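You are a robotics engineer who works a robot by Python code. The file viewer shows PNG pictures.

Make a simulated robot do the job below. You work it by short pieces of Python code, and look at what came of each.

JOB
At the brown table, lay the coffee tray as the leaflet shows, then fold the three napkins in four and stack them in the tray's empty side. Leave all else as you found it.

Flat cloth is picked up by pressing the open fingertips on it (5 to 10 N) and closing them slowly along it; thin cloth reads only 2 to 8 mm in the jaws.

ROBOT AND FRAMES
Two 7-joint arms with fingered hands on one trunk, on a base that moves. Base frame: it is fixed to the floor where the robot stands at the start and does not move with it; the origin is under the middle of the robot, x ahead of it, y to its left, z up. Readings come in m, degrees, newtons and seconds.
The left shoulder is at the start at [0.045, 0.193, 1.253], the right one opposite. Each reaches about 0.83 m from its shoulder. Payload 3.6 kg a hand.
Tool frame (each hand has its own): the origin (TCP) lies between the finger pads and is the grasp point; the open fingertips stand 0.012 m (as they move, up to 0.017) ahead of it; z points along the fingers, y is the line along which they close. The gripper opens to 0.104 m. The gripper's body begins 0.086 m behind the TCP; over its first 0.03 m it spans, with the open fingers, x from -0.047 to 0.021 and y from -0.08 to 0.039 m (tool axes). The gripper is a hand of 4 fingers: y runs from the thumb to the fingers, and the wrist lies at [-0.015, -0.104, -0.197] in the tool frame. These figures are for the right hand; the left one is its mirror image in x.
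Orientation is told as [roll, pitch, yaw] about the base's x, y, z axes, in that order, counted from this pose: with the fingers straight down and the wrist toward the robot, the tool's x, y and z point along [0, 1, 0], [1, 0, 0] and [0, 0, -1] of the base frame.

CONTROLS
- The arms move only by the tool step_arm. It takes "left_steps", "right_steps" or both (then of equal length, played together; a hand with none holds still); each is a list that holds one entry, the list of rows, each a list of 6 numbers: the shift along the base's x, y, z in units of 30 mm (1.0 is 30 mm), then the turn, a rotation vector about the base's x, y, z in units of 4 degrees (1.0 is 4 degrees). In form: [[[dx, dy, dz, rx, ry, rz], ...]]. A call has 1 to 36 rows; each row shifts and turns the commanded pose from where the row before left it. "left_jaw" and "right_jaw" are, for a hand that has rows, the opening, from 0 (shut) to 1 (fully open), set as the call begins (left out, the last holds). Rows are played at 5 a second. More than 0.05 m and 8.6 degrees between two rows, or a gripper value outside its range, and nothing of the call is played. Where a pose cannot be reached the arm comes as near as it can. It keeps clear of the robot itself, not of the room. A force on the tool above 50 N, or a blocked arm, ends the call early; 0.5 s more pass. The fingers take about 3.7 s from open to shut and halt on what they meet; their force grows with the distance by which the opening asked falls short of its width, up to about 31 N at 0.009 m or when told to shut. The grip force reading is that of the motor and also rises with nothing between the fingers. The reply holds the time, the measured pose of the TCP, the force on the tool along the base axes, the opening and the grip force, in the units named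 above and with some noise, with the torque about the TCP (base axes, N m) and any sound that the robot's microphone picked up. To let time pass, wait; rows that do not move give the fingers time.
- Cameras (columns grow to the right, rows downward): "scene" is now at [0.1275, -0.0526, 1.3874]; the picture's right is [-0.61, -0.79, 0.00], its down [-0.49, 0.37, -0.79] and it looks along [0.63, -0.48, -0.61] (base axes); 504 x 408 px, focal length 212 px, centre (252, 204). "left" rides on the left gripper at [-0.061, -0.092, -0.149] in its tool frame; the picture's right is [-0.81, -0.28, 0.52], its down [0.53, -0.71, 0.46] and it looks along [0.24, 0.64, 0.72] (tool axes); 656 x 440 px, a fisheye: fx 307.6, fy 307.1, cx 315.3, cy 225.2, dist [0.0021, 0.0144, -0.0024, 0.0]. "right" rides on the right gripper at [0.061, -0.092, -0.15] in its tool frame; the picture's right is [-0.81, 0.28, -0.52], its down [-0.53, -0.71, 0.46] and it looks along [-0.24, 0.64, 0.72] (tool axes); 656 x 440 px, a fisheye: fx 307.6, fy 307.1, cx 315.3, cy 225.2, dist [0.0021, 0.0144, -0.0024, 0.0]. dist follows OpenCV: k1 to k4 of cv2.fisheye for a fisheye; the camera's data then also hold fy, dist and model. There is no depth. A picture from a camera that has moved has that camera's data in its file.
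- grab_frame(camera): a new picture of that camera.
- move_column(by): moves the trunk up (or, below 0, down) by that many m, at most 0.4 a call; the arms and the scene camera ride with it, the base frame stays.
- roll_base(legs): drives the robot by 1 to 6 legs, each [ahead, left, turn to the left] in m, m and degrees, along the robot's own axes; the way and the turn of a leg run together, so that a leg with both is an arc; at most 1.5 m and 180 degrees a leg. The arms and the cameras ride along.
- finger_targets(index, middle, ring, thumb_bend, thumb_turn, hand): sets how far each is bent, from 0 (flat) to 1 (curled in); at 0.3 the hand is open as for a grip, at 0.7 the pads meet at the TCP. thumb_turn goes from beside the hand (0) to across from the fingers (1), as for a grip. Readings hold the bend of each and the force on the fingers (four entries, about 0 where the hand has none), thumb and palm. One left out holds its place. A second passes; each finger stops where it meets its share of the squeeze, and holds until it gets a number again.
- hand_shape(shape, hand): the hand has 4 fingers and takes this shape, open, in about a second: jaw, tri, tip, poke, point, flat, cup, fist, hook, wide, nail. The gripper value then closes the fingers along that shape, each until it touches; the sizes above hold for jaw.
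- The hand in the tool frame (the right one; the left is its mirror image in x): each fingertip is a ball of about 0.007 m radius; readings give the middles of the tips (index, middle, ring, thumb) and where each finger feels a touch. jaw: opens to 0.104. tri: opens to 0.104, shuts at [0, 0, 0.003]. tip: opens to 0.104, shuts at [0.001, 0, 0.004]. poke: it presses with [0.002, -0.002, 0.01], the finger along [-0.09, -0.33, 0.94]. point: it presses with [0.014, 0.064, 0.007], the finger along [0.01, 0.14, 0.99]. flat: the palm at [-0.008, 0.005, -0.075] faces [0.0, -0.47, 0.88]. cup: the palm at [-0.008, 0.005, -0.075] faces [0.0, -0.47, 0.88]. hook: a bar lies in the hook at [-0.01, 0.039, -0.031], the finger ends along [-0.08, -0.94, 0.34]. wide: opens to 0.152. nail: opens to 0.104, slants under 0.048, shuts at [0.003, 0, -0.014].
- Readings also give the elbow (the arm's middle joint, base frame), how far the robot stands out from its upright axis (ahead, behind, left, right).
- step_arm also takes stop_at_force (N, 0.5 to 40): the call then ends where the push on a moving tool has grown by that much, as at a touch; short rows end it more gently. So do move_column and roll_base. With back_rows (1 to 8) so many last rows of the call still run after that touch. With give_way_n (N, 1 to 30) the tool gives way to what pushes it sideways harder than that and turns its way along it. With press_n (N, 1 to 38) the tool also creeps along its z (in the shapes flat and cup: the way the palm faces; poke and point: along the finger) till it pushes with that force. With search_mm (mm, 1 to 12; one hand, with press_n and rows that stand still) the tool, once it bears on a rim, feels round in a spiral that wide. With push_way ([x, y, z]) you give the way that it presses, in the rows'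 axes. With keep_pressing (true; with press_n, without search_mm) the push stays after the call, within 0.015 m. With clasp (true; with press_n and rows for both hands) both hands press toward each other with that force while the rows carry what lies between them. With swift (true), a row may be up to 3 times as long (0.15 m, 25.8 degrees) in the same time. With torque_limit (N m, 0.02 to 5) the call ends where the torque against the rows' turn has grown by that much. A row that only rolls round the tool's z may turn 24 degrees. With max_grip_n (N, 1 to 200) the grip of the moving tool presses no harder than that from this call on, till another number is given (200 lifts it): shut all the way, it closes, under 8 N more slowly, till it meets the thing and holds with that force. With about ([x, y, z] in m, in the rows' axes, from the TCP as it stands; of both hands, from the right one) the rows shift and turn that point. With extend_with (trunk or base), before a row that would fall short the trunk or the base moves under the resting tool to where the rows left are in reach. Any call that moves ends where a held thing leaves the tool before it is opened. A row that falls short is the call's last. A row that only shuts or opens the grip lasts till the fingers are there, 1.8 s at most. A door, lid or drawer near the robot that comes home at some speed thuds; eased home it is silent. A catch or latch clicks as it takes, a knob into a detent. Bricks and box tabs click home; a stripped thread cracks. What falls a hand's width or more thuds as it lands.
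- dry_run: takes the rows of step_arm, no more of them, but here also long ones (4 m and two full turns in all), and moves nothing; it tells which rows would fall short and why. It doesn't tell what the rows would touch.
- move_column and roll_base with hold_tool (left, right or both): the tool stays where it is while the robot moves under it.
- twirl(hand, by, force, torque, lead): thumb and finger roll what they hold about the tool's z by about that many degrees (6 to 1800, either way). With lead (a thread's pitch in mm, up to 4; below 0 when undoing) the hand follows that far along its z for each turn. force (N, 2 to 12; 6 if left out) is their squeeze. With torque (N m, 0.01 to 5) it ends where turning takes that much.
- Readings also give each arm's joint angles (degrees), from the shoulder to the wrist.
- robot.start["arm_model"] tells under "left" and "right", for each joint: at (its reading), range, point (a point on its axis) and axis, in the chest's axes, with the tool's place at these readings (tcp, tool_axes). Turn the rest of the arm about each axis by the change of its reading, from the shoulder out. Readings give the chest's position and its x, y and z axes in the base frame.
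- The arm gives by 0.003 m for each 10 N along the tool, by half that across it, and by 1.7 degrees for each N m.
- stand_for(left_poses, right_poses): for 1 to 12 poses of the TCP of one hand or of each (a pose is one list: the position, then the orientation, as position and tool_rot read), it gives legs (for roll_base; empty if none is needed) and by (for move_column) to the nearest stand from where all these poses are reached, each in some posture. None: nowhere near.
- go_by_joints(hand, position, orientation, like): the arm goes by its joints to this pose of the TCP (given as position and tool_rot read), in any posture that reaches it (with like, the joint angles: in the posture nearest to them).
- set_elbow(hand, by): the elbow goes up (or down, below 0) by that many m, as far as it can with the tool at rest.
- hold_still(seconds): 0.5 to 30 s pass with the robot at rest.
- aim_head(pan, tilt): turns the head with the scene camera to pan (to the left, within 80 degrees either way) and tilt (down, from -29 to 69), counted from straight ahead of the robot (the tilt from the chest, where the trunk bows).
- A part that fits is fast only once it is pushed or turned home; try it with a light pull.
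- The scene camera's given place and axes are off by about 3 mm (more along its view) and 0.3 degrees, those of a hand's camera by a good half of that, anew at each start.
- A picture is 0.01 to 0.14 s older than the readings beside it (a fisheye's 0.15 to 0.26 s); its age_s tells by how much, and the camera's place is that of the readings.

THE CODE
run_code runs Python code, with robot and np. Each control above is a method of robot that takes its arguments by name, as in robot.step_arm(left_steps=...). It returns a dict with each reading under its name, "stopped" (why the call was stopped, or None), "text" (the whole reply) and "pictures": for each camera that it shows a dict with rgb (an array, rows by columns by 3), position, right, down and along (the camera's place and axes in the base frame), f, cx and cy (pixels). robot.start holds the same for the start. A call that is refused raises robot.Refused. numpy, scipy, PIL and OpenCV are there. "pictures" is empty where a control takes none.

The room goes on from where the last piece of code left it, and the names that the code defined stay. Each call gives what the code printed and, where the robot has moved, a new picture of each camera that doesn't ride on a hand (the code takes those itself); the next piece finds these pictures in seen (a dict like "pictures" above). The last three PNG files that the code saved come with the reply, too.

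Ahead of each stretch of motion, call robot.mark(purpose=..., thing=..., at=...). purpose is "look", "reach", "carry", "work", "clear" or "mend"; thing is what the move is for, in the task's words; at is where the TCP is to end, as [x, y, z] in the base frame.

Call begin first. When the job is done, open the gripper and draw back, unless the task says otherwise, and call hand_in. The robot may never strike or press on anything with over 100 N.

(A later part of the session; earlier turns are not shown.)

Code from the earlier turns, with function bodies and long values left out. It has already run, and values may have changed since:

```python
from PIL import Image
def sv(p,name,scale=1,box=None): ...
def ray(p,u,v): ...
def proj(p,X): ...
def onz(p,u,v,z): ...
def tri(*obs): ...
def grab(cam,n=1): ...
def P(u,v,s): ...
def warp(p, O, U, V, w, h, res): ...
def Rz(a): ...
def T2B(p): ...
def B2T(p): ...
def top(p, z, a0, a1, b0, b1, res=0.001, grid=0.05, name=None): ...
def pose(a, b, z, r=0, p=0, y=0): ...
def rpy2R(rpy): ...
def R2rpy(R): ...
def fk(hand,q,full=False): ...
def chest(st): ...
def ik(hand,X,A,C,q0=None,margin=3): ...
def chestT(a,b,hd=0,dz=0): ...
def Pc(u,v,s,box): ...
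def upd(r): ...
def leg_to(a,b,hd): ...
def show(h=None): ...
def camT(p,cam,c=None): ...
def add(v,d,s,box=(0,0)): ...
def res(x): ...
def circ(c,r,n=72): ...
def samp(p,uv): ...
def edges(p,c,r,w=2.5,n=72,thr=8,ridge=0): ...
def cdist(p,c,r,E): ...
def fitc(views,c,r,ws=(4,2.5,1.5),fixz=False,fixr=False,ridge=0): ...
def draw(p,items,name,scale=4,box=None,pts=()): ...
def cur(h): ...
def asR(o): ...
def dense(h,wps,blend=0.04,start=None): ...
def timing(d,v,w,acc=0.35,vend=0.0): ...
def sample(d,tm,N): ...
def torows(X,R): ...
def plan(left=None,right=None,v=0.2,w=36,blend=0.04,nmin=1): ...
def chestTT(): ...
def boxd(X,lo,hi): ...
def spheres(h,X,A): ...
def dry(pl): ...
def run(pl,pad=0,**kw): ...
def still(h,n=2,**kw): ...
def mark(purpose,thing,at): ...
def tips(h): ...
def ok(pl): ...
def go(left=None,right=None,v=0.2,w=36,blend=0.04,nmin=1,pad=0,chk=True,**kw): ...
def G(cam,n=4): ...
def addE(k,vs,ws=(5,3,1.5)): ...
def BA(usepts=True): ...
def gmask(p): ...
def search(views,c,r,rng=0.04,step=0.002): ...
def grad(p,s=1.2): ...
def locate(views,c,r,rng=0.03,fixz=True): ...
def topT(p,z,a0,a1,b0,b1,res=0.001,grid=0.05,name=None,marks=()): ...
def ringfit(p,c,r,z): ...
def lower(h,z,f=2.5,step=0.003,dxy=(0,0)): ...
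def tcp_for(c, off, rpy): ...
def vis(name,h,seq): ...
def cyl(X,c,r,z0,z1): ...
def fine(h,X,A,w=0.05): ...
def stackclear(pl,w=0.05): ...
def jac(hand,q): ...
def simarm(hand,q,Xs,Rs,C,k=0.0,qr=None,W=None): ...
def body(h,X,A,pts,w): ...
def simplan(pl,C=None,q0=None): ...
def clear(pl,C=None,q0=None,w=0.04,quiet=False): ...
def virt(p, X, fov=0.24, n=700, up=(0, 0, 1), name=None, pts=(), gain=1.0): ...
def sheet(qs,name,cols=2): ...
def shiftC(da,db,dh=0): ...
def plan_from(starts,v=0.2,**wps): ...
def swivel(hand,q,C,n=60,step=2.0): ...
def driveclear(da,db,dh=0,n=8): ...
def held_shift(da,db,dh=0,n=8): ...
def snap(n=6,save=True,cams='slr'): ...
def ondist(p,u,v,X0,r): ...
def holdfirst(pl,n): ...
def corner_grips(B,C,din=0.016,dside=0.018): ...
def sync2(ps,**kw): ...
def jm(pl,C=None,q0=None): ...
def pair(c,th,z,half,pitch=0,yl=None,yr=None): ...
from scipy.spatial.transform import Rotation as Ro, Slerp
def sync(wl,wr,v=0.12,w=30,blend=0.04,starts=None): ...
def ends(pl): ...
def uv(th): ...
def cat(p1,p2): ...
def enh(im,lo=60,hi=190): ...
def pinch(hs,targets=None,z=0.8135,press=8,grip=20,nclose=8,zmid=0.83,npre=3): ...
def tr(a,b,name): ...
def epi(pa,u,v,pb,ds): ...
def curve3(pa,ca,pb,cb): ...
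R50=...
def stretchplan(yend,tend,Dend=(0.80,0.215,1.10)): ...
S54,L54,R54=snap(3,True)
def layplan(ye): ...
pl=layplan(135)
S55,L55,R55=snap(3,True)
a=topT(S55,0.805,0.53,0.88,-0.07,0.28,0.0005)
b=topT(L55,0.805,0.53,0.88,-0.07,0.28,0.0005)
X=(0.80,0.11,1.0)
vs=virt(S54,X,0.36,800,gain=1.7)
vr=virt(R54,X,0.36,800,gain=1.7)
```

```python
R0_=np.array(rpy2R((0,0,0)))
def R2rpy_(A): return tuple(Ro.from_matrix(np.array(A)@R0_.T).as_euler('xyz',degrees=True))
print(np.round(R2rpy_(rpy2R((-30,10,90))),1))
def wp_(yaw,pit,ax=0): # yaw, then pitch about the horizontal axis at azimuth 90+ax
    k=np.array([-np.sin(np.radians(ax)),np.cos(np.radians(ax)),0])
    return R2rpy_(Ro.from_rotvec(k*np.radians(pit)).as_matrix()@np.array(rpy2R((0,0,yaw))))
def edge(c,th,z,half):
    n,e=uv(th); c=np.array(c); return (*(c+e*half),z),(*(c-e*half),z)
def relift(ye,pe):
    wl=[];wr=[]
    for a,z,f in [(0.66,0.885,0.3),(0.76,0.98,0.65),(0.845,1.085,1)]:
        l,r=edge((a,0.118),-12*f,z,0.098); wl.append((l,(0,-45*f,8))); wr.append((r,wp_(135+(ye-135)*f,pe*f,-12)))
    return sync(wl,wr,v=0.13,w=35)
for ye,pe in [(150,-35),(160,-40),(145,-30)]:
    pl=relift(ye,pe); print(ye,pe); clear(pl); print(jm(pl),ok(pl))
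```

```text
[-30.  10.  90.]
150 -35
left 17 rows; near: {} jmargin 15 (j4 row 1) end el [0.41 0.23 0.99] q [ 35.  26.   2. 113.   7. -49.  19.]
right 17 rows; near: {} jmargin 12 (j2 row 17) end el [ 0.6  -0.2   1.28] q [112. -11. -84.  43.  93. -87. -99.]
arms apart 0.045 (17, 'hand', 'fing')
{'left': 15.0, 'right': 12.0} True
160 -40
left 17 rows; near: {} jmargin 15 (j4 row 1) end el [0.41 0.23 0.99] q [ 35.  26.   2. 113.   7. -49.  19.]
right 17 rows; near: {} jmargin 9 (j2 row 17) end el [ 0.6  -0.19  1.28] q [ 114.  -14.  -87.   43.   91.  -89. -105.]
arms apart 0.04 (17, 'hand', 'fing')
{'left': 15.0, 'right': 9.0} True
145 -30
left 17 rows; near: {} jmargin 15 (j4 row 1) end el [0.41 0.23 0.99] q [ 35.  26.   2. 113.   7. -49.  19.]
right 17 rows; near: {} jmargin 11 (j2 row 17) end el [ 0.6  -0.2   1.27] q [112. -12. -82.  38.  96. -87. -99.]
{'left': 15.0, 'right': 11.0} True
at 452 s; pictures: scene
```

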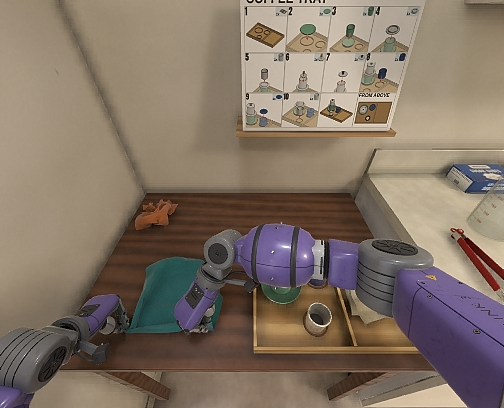

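```python
pl=relift(150,-35)
mark('mend','teal napkin: free its tucked corner',pl['right'][0][-1])
run(pl,pad=3); show('left'); show('right')
S56,L56,R56=snap(3,True)
```

```text
['left_mean force: [-0.03, -0.46, 0.07]', 'right_mean force: [0.64, 0.34, -0.41]', "left joints allow a turn about the tool's z of: [260.0, -120.0]", "right joints allow a turn about the tool's z of: [200.0, -10.0]"]
left T [0.865  0.2138 1.0848] [ -0.1 -45.1   8.1] w 0.0 gf 14.8 F [ 0.1 -0.5  0. ] ff [0.0, 0.0, 0.0, 0.1, 0.0, 0.0] el [0.41  0.226 0.992] q [35.4, 25.4, 2.4, 113.2, 6.7, -48.9, 18.7]
base [ 0.2584 -0.1005] 0.0 chest [ 0.2841 -0.1018  1.2607] t 456.5 stop None
right T [0.8239 0.0219 1.0854] [-12.   33.  146.3] w 0.0 gf 17.6 F [ 0.4  0.5 -0.6] ff [0.0, 0.0, 0.0, 0.0, 0.0, 0.1] el [ 0.603 -0.204  1.275] q [112.3, -11.4, -83.3, 42.8, 92.7, -87.1, -98.8]
base [ 0.2584 -0.1005] 0.0 chest [ 0.2841 -0.1018  1.2607] t 456.5 stop None
at 457 s; pictures: scene, s.png, l.png, r.png
```

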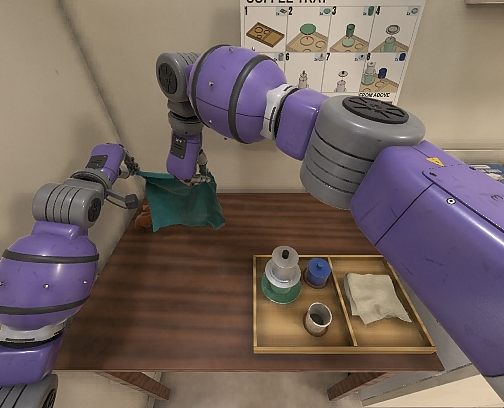

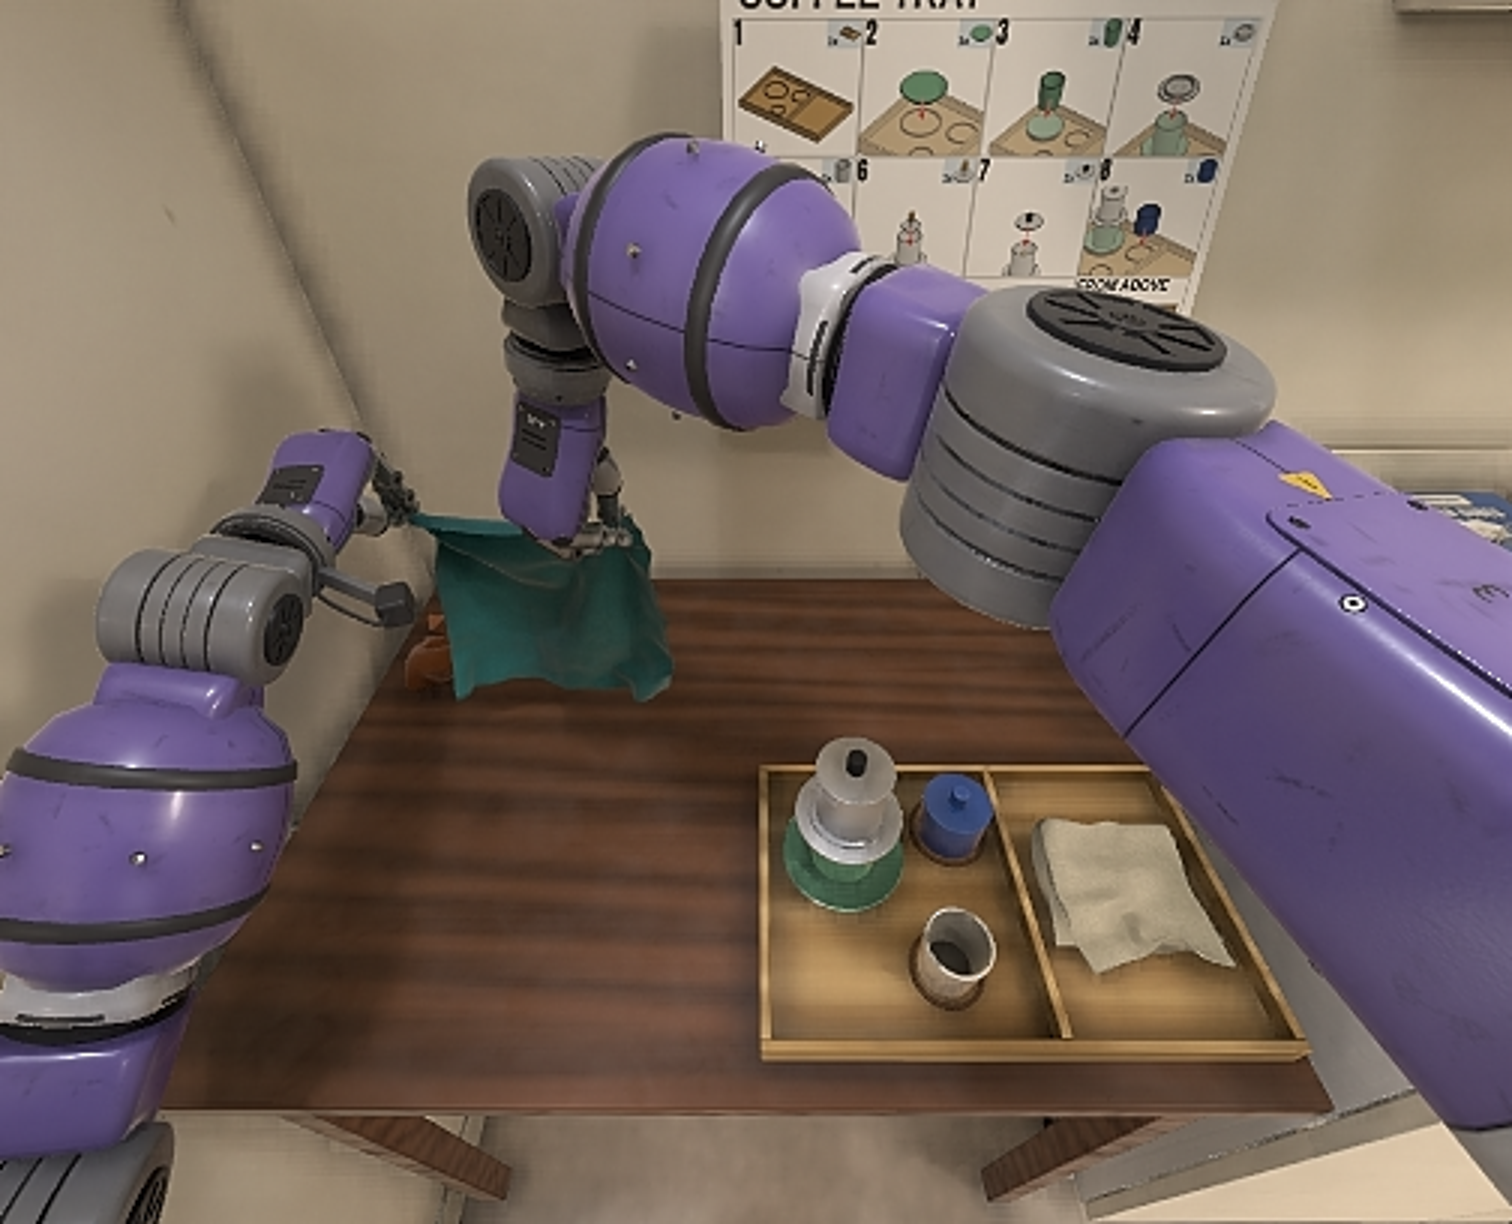

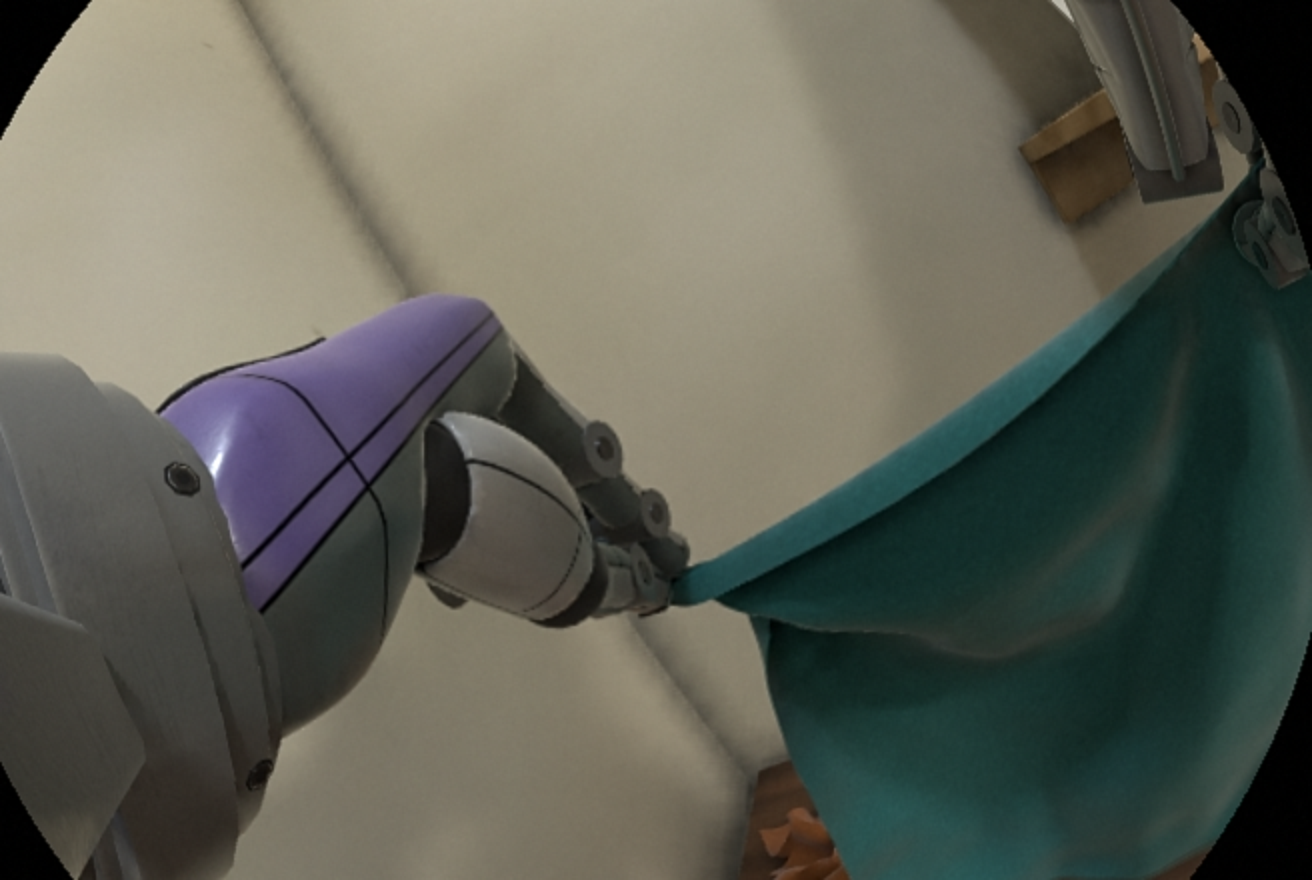

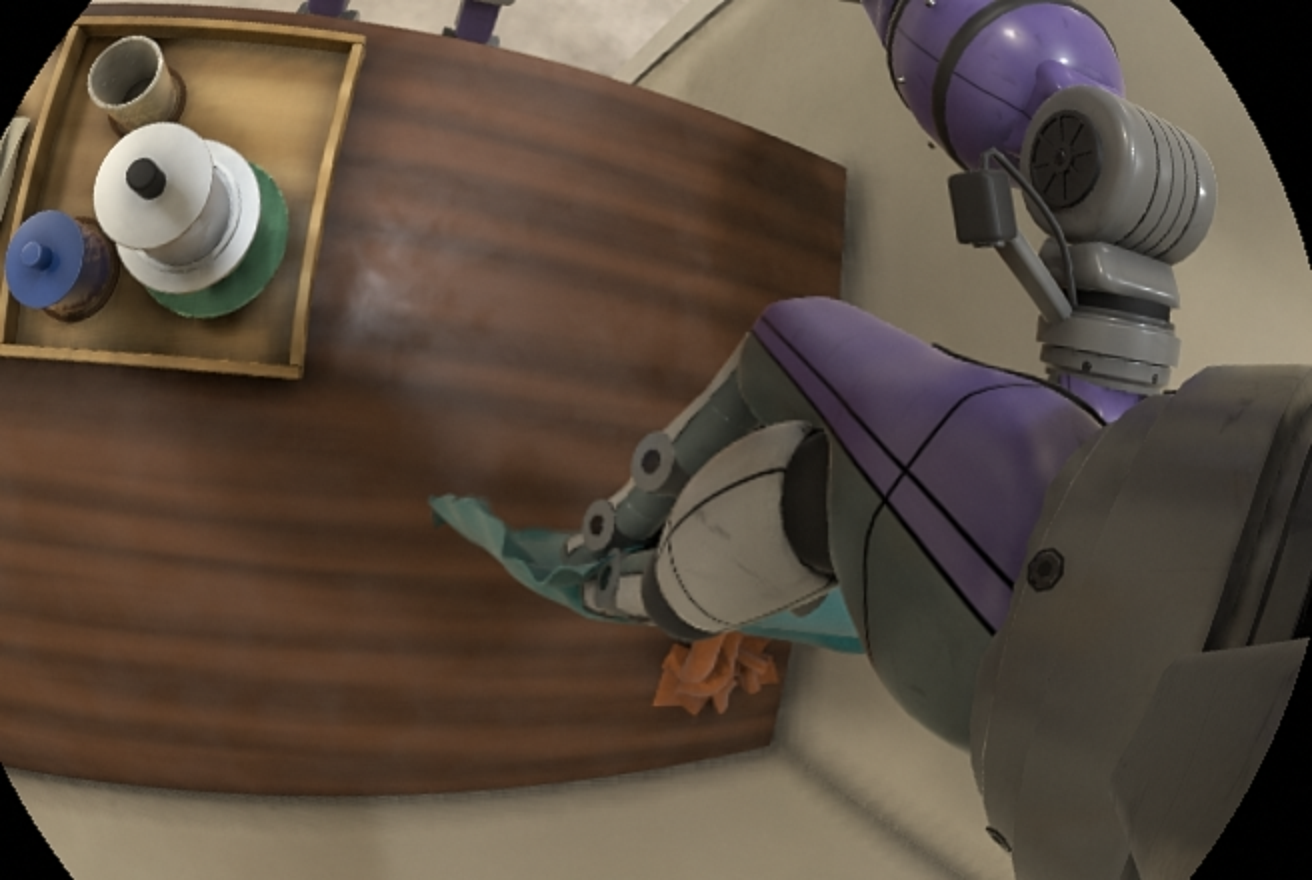

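```python
S56,L56,R56=snap(8,False)
X=(0.82,0.03,0.88)
vs=virt(S56,X,0.2,800,gain=1.7); vr=virt(R56,X,0.2,800,gain=1.7,up=(1,0,0))
Image.fromarray(np.hstack([vs['show'],vr['show']])).save('v56.png')
v2=virt(R54,(0.79,0.01,0.88),0.14,800,gain=1.7); v3=virt(R50,(0.77,0.125,0.88),0.14,800,gain=1.7)
Image.fromarray(np.hstack([v2['show'],v3['show']])).save('v56b.png')
```

```text
at 459 s; pictures: v56.png, v56b.png
```

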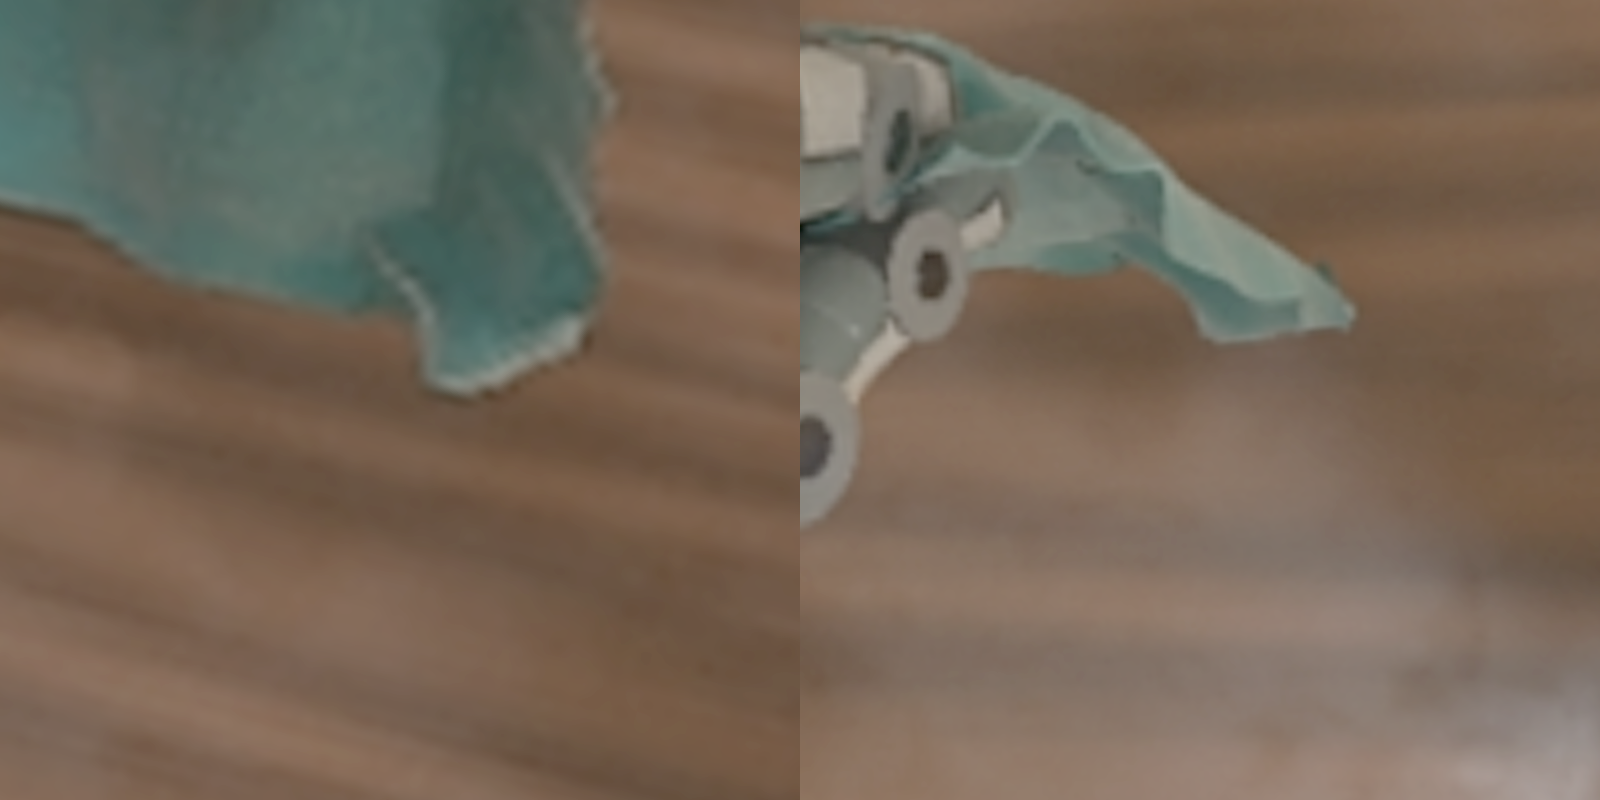

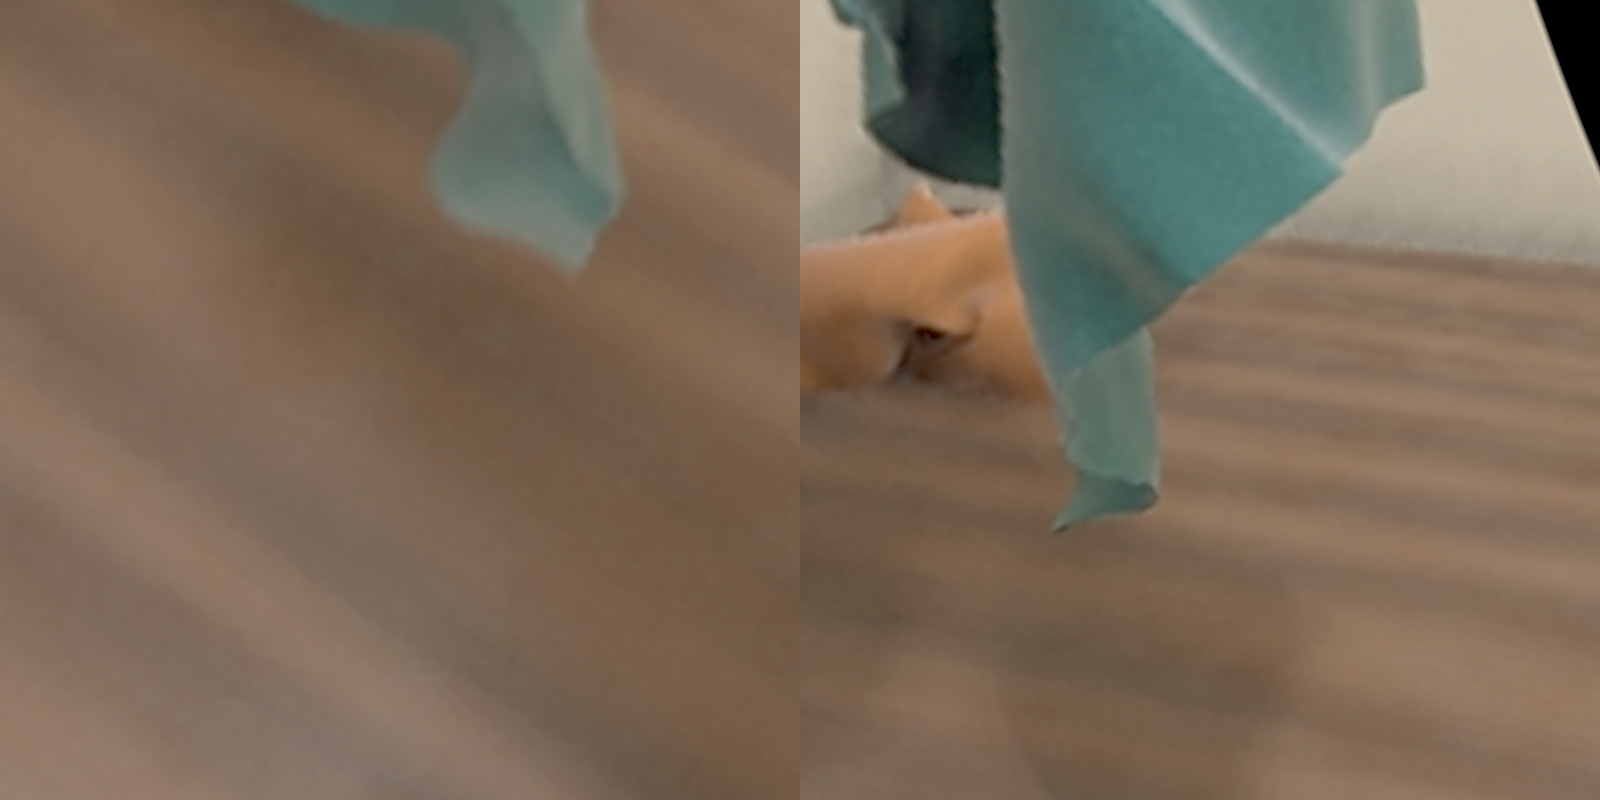

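```python
for a_,b_ in [((440,388),(410,338)),((585,335),(548,328)),((605,265),(553,312)),((420,315),(385,290)),((585,335),(528,265))]:
    X,r=tri((vs,*a_),(vr,*b_)); print(a_,b_,X.round(3),r)
for u in [(462,698),(500,683),(640,700)]:
    o,d=ray(S56,u[0]/3,u[1]/3); print(u,[(o+d*(a-o[0])/d[0]).round(3).tolist() for a in (0.82,0.85,0.88)])
```

```text
(440, 388) (410, 338) [0.837 0.027 0.868] [0.0027, 0.0027]
(585, 335) (548, 328) [ 0.833 -0.012  0.904] [0.0013, 0.0013]
(605, 265) (553, 312) [ 0.832 -0.016  0.931] [0.0009, 0.0009]
(420, 315) (385, 290) [0.848 0.033 0.882] [0.0001, 0.0001]
(585, 335) (528, 265) [ 0.852 -0.006  0.883] [0.0031, 0.0031]
(462, 698) [[0.82, 0.203, 0.882], [0.85, 0.224, 0.846], [0.88, 0.246, 0.811]]
(500, 683) [[0.82, 0.157, 0.905], [0.85, 0.176, 0.871], [0.88, 0.194, 0.837]]
(640, 700) [[0.82, 0.02, 0.88], [0.85, 0.029, 0.844], [0.88, 0.038, 0.808]]
at 459 s; pictures: none, as the robot has not moved
```

```python
wl=[];wr=[]
for a,z,f in [(0.845,1.03,1),(0.78,1.005,0.85),(0.715,0.96,0.6),(0.645,0.885,0.25),(0.585,0.835,0),(0.572,0.828,0)]:
    l,r=edge((a,0.118),-12*f,z,0.0985); wl.append((l,(0,-45*f,8))); wr.append((r,wp_(140+10*f,-35*f,-12)))
pl=sync(wl,wr,v=0.14,w=40); w_,ap,q=clear(pl); print(jm(pl))
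if ok(pl) and min(w_,ap)>0.02:
    mark('mend','teal napkin: lay it flat',pl['right'][0][-1])
    run(pl,pad=0); show('left'); show('right')
    S57,L57,R57=snap(3,False)
    a=topT(S57,0.805,0.53,0.88,-0.07,0.28,0.0005); b=topT(L57,0.805,0.53,0.88,-0.07,0.28,0.0005)
    Image.fromarray(np.hstack([a,b])).save('t57.png')
```

```text
left 17 rows; near: {} jmargin 14 (j4 row 14) end el [0.18 0.25 1.01] q [-14.  29.  13. 130.  20. -62.  19.]
right 17 rows; near: {} jmargin 12 (j2 row 0) end el [ 0.57 -0.3   1.09] q [ 77.   7. -90.  80.  95. -67. -75.]
arms apart 0.045 (0, 'hand', 'fing')
{'left': 14.0, 'right': 12.0}
["left joints allow a turn about the tool's z of: [230.0, -60.0]", "right joints allow a turn about the tool's z of: [170.0, -120.0]"]
left T [0.572  0.2168 0.8286] [0.  0.1 8.1] w 0.0 gf 14.9 F [ 0.6 -0.6 -0.3] ff [0.1, 0.1, 0.0, 0.1, 0.0, 0.0] el [0.18  0.25  1.014] q [-14.3, 29.5, 13.0, 129.8, 19.9, -62.1, 20.0]
base [ 0.2584 -0.1005] 0.0 chest [ 0.2841 -0.1019  1.2606] t 462.6 stop None
right T [0.5723 0.0194 0.8274] [  0.1   0.3 140.2] w 0.0 gf 17.9 F [ 0.2  0.9 -0.1] ff [0.1, 0.0, 0.0, 0.0, 0.0, 0.0] el [ 0.569 -0.301  1.089] q [77.2, 6.7, -91.1, 79.7, 95.3, -67.0, -74.6]
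base [ 0.2584 -0.1005] 0.0 chest [ 0.2841 -0.1019  1.2606] t 462.6 stop None
at 463 s; pictures: scene, t57.png
```

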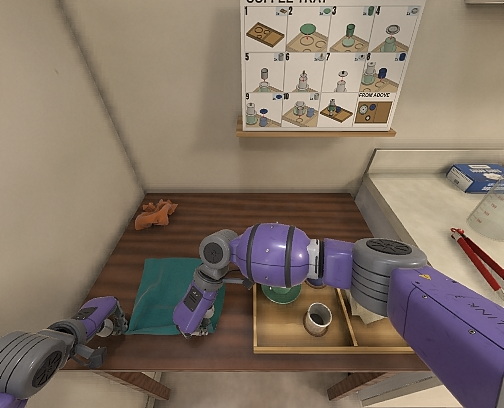

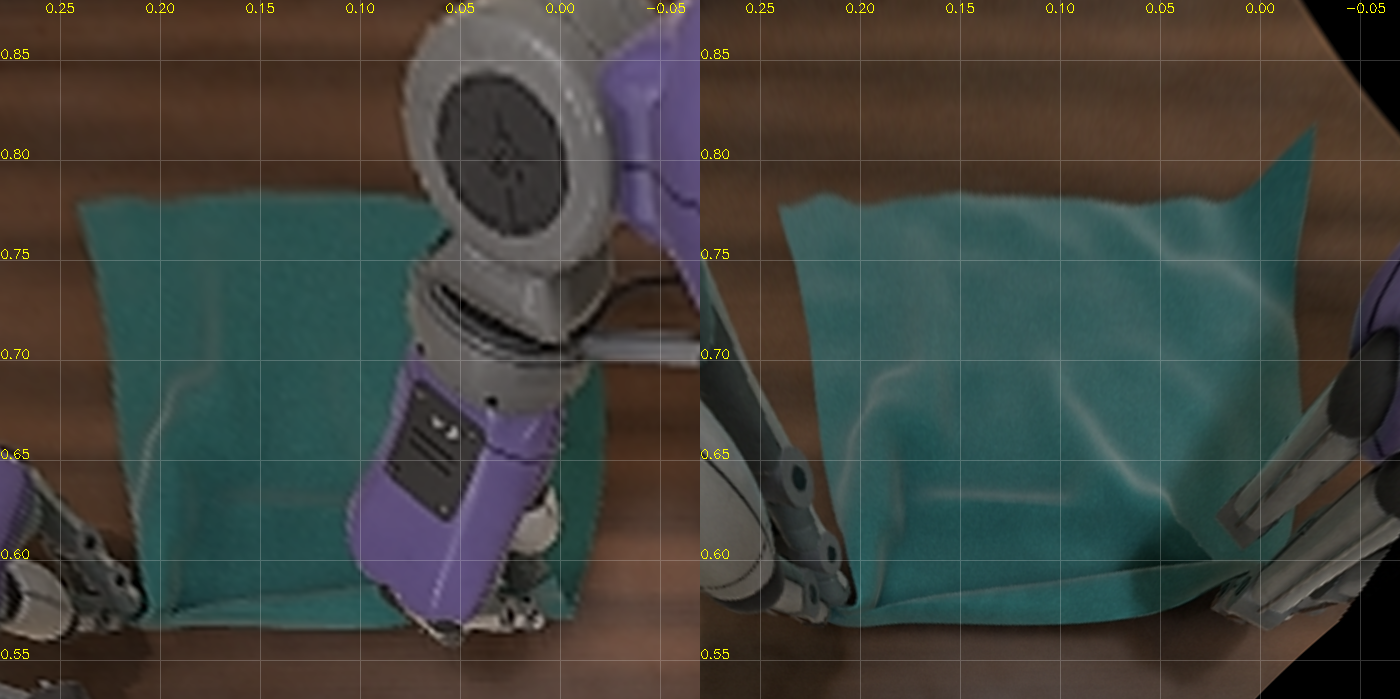

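```python
wl=[((0.568,0.222,0.865),(0,0,8)),((0.66,0.222,0.885),(0,0,4)),((0.755,0.222,0.86),(0,0,0))]
wr=[((0.568,0.016,0.868),(0,0,125)),((0.66,0.008,0.89),(0,0,62)),((0.755,0.002,0.86),(0,0,0))]
pl=holdfirst(sync(wl,wr,v=0.11,w=42),3); w_,ap,q=clear(pl); print(jm(pl))
if ok(pl) and min(w_,ap)>0.015:
    mark('reach','teal napkin: far corners',(0.755,0.002,0.86))
    run(pl,pad=0,left_jaw=0.28,right_jaw=0.28); show('left'); show('right')
    S58,L58,R58=snap(4,False)
    a=topT(R58,0.805,0.50,0.85,-0.07,0.28,0.0005); b=topT(L58,0.805,0.50,0.85,-0.07,0.28,0.0005)
    Image.fromarray(np.hstack([b,a])).save('t58.png'); topT(S58,0.805,0.50,0.85,-0.07,0.28,0.0005,name='t58s.png')
```

```text
left 22 rows; near: {'lwall': (0.032, 14, 'fore')} jmargin 9 (j4 row 6) end el [0.37 0.27 1.01] q [ 27.  36.  -5. 101.  31. -68.  11.]
right 22 rows; near: {} jmargin 26 (j2 row 22) end el [ 0.54 -0.28  1.05] q [ 68.   3. -75.  83.  12. -83.  73.]
arms apart 0.034 (22, 'hand', 'hand')
{'left': 9.0, 'right': 26.0}
["left joints allow a turn about the tool's z of: [130.0, -70.0]", "right joints allow a turn about the tool's z of: [60.0, -120.0]"]
left T [0.7549 0.222  0.8594] [0.1 0.1 0. ] w 0.0281 gf 0.1 F [ 0.1 -0.2 -0.4] ff [0.1, 0.0, 0.1, 0.0, 0.0, 0.1] el [0.368 0.272 1.007] q [27.2, 36.0, -4.7, 101.3, 30.6, -68.3, 11.2]
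base [ 0.2584 -0.1005] 0.0 chest [ 0.2839 -0.1018  1.2609] t 469.6 stop None
right T [0.7554 0.0013 0.8596] [ 0.1 -0.5 -0.1] w 0.031 gf 0.1 F [ 0.2 -0.1 -0.1] ff [0.0, 0.0, 0.1, 0.0, 0.1, 0.0] el [ 0.54  -0.282  1.05 ] q [66.7, 2.8, -73.9, 83.1, 10.7, -83.3, 72.5]
base [ 0.2584 -0.1005] 0.0 chest [ 0.2839 -0.1018  1.2609] t 469.6 stop None
at 470 s; pictures: scene, t58.png, t58s.png
```

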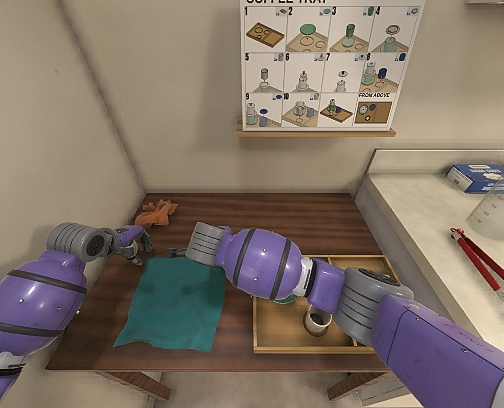

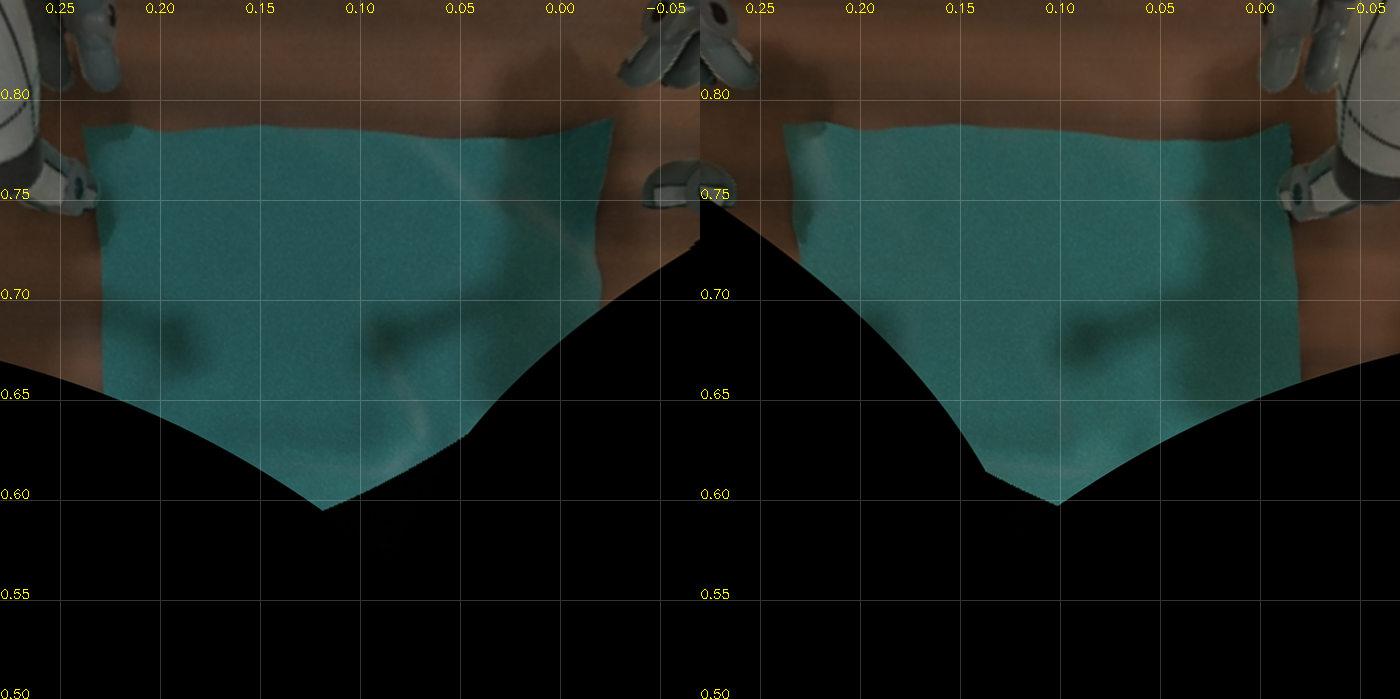

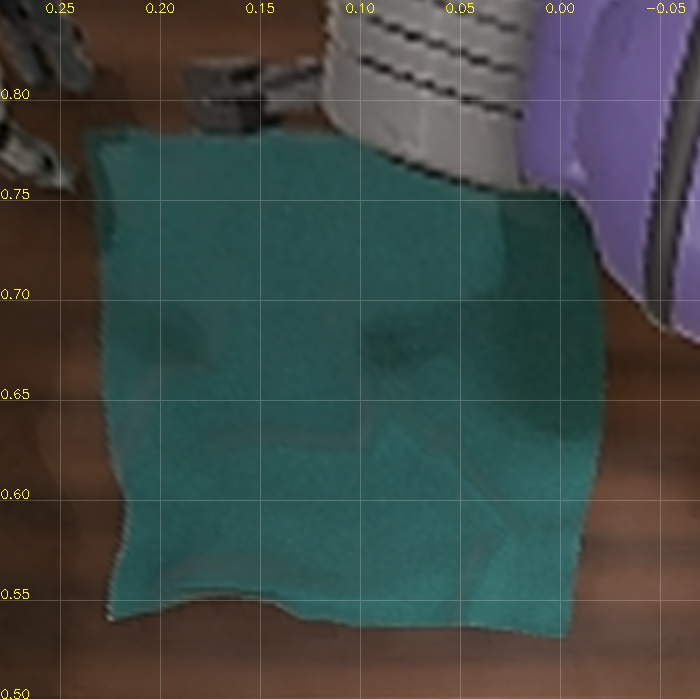

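```python
gl=np.array([0.7705,0.219]); gr=np.array([0.766,0.004])
def foldplan(starts=None):
    wl=[];wr=[]
    el=np.array([0.563,0.217]); er=np.array([0.556,0.004])
    for f,z,p in [(0.08,0.85,0),(0.29,0.888,-5),(0.51,0.90,-8),(0.75,0.885,-12),(0.94,0.855,-15),(1,0.826,-15)]:
        wl.append(((*(gl+(el-gl)*f),z),(0,p,3*f))); wr.append(((*(gr+(er-gr)*f),z),(0,p,-3*f)))
    return sync(wl,wr,v=0.09,blend=0.03,starts=starts)
p0=sync([((*gl,0.83),None),((*gl,0.8135),None)],[((*gr,0.83),None),((*gr,0.8135),None)],v=0.06); w_,ap,q=clear(p0)
p1=foldplan(ends(p0)); clear(p1,q0=q); print(ok(cat(p0,p1)))
mark('reach','teal napkin: far corners',(*gr,0.812))
pinch(['left','right'],{'left':gl,'right':gr},press=6.5,grip=16)
S59,L59,R59=snap(2,True,'lr')
```

```text
left 6 rows; near: {} jmargin 43 (j4 row 0) end el [0.38 0.26 1.  ] q [ 29.  33.  -8.  92.  28. -61.   8.]
right 6 rows; near: {} jmargin 23 (j2 row 6) end el [ 0.53 -0.27  1.04] q [ 65.   0. -76.  73.   8. -75.  73.]
arms apart 0.029 (5, 'hand', 'hand')
left 18 rows; near: {'lwall': (0.033, 8, 'fore')} jmargin 11 (j4 row 14) end el [0.12 0.23 1.04] q [-26.  24.  16. 128.  20. -34.  11.]
right 18 rows; near: {} jmargin 5 (j6 row 15) end el [ 0.46 -0.29  0.98] q [  50.    4. -100.  106.  -21. -108.   96.]
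arms apart 0.013 (18, 'hand', 'hand')
True
["left joints allow a turn about the tool's z of: [100.0, -60.0]", "right joints allow a turn about the tool's z of: [50.0, -100.0]"]
['left_mean force: [-0.09, 0.08, 4.81]', 'left_touch: [[-0.0119, 0.0232, 0.0119], -, -, [-0.0031, -0.0256, 0.0123]]', 'right_mean force: [-0.32, -0.35, 5.0]', 'right_touch: [-, -, -, [0.0027, -0.0249, 0.012]]', "left joints allow a turn about the tool's z of: [100.0, -60.0]", "right joints allow a turn about the tool's z of: [50.0, -100.0]"] None
left pressed  [[0.793, 0.21, 0.808], [0.793, 0.228, 0.808], [0.764, 0.243, 0.868], [0.748, 0.219, 0.81]]
right pressed  [[0.788, 0.013, 0.808], [0.788, -0.005, 0.808], [0.758, -0.021, 0.867], [0.744, 0.004, 0.809]]
['left_mean force: [-1.29, -1.43, 6.2]', 'left_touch: [-, -, -, [-0.0022, -0.0134, 0.0127]]', 'right_mean force: [0.23, 0.27, 6.17]', 'right_touch: [-, [-0.0098, -0.0006, 0.0133], -, -]', "left joints allow a turn about the tool's z of: [100.0, -60.0]", "right joints allow a turn about the tool's z of: [50.0, -100.0]"] None
left T [0.7708 0.2174 0.8128] [ 0.  -0.1  0. ] w 0.0 gf 16.0 F [-0.9 -2.2  7.1] ff [0.0, 0.0, 0.0, 0.1, 3.6, 0.1] el [0.378 0.254 0.998] q [29.2, 32.4, -7.8, 91.4, 28.3, -60.4, 8.5]
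right T [0.766  0.0052 0.813 ] [ 0.2 -0.6  0.1] w 0.0 gf 16.2 F [-0.1  1.   5.1] ff [0.1, 1.3, 0.0, 0.0, 0.0, 0.1] el [ 0.532 -0.269  1.043] q [65.0, 0.4, -76.0, 72.6, 8.8, -74.2, 73.5]
base [ 0.2584 -0.1005] 0.0 chest [ 0.283  -0.1022  1.2609] t 475.6 stop None
left [[-0.0086, 0.0012, 0.0047], [0.0073, 0.0022, 0.0035], [0.0243, -0.0052, -0.0656], [0.0013, -0.0104, 0.0045]]
right [[0.0089, 0.0021, 0.003], [-0.0073, 0.0022, 0.0057], [-0.0253, -0.004, -0.066], [-0.0005, -0.0083, 0.0041]]
at 476 s; pictures: scene, l.png, r.png
```

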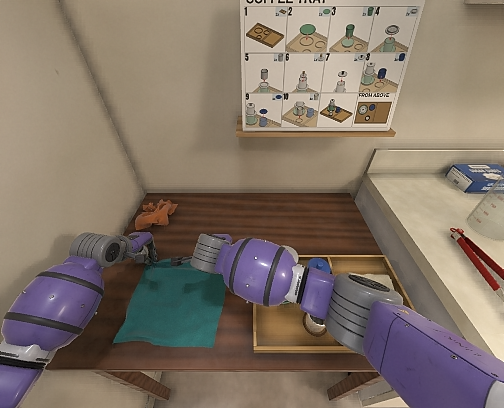

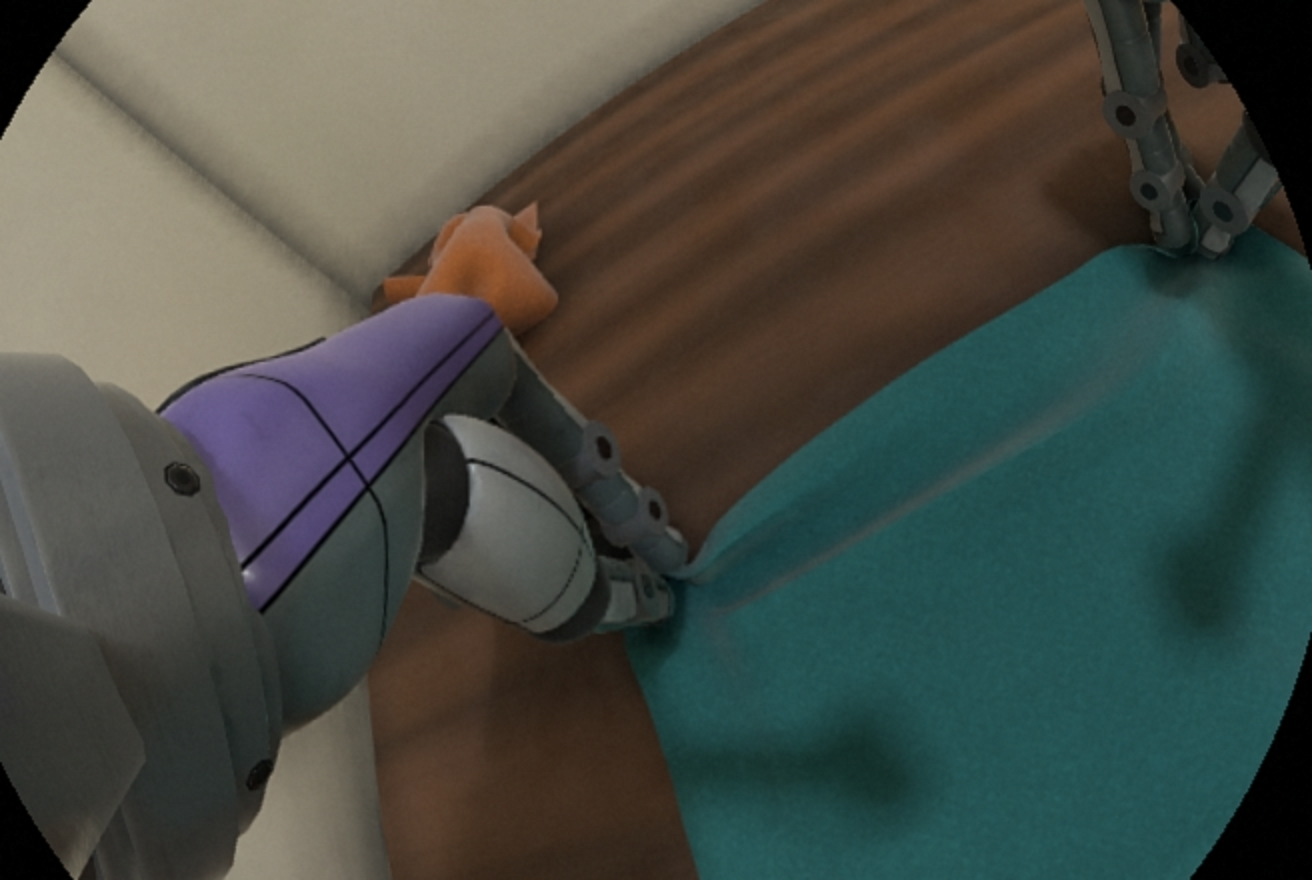

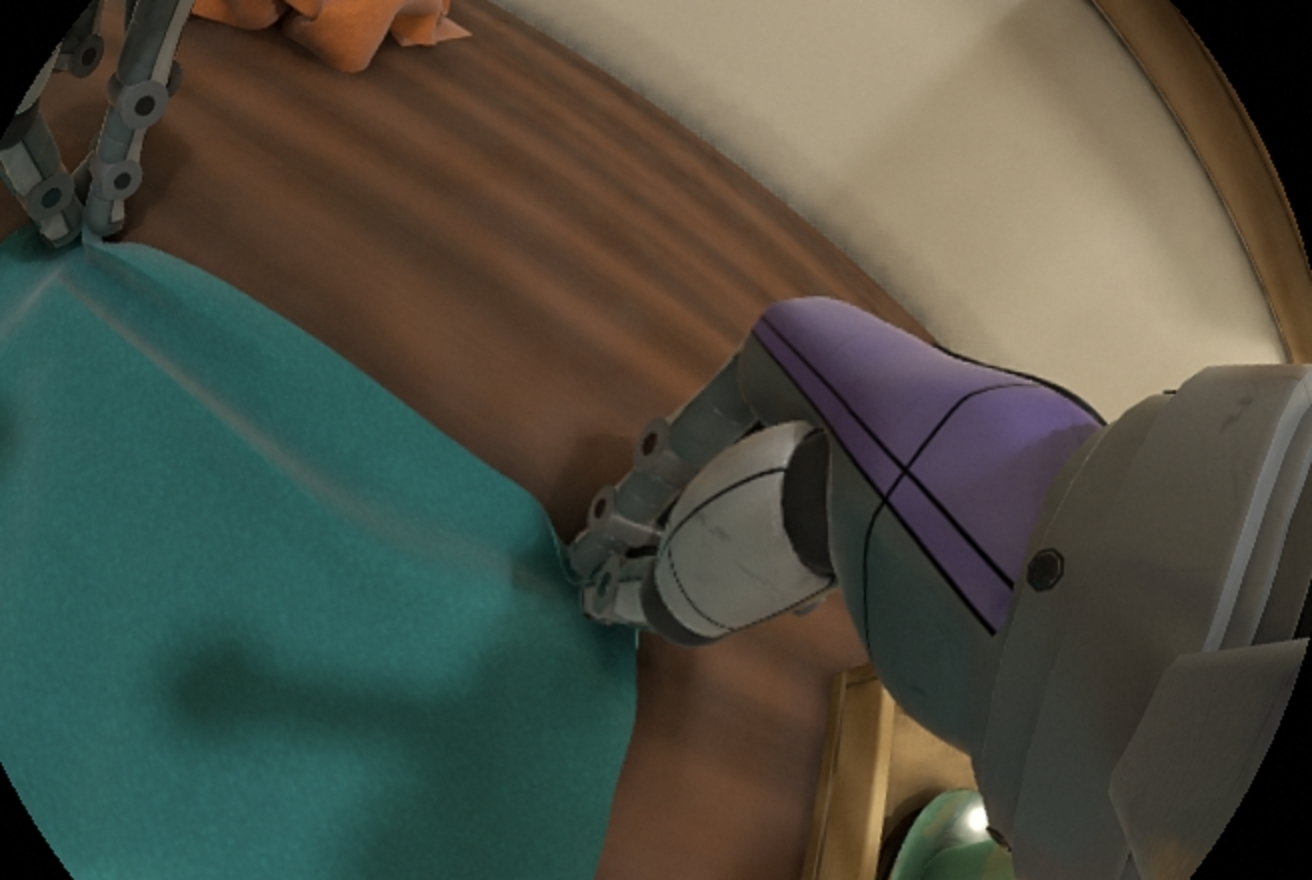

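```python
topT(S59,0.805,0.50,0.85,-0.07,0.28,0.0005,name='t59.png')
def foldplan(el,er,starts=None,yl=-4,yr=8,pe=-10,zend=0.826):
    wl=[];wr=[]; gl=(starts['left'][0] if starts else cur('left')[0])[:2]; gr=(starts['right'][0] if starts else cur('right')[0])[:2]; el=np.array(el); er=np.array(er)
    for f,z,p in [(0.08,0.85,0),(0.29,0.888,.35),(0.51,0.90,.55),(0.75,0.885,.8),(0.94,0.855,1),(1,zend,1)]:
        wl.append(((*(gl+(el-gl)*f),z),(0,pe*p,yl*f))); wr.append(((*(gr+(er-gr)*f),z),(0,pe*p,yr*f)))
    return sync(wl,wr,v=0.09,blend=0.03,starts=starts)
pl=foldplan((0.572,0.216),(0.565,0.004)); clear(pl); print(jm(pl),ok(pl))
```

```text
left 17 rows; near: {'lwall': (0.024, 9, 'fore')} jmargin 13 (j4 row 13) end el [0.15 0.26 1.04] q [-22.  31.  16. 126.  30. -41.   5.]
right 17 rows; near: {} jmargin 14 (j6 row 12) end el [ 0.48 -0.32  0.99] q [ 53.   9. -97. 111. -14. -97.  88.]
arms apart 0.027 (0, 'hand', 'hand')
{'left': 13.0, 'right': 14.0} True
at 476 s; pictures: scene, t59.png
```

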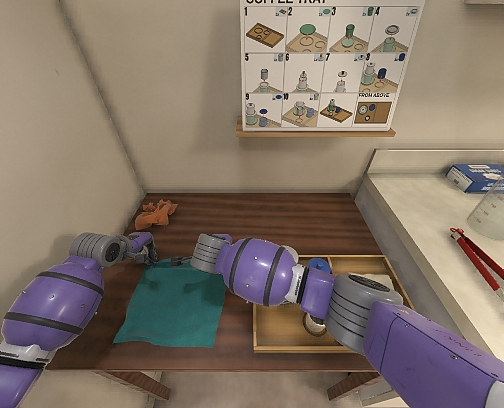

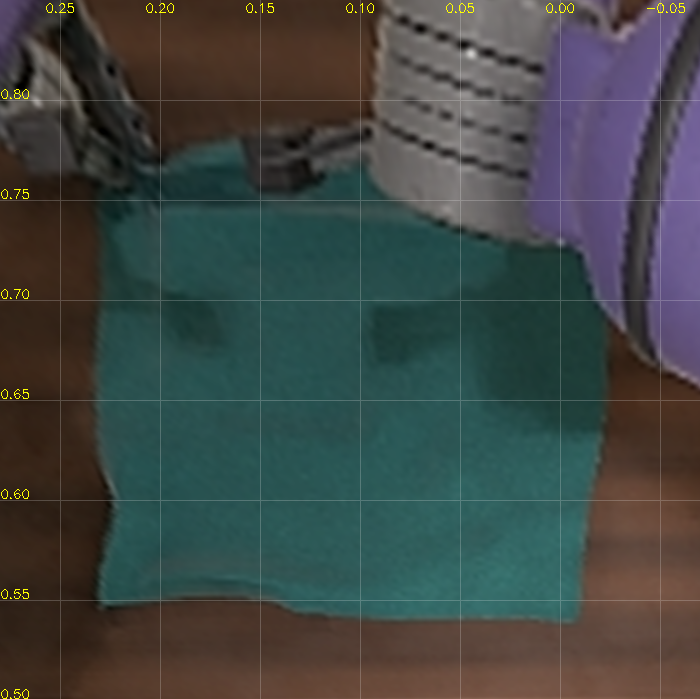

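```python
pl=foldplan((0.568,0.2165),(0.561,0.0045),zend=0.829)
mark('work','teal napkin: first fold',(0.561,0.0045,0.829))
run(pl); show('left'); show('right')
S60,L60,R60=snap(4,True,'lr')
a=topT(S60,0.808,0.49,0.74,-0.07,0.28,0.0004,name='t60.png')
```

```text
["left joints allow a turn about the tool's z of: [300.0, -40.0]", "right joints allow a turn about the tool's z of: [50.0, -110.0]"]
left T [0.5673 0.2177 0.825 ] [ 0.1 -9.8 -4. ] w 0.0 gf 16.0 F [ 0.4 -0.5  0.1] ff [0.1, 0.1, 0.0, 0.0, 0.1, 0.0] el [0.146 0.26  1.042] q [-23.6, 31.3, 16.2, 126.8, 30.4, -40.1, 4.6]
base [ 0.2584 -0.1005] 0.0 chest [ 0.2839 -0.1017  1.2609] t 479.4 stop None
right T [0.5613 0.0034 0.8251] [-0.2 -9.6  7.7] w 0.0 gf 15.9 F [ 0.4  0.5 -0.1] ff [0.0, 0.0, 0.0, 0.1, 0.1, 0.0] el [ 0.471 -0.315  0.991] q [52.2, 9.1, -96.2, 111.4, -14.6, -97.8, 87.4]
base [ 0.2584 -0.1005] 0.0 chest [ 0.2839 -0.1017  1.2609] t 479.4 stop None
at 479 s; pictures: scene, l.png, r.png, t60.png
```

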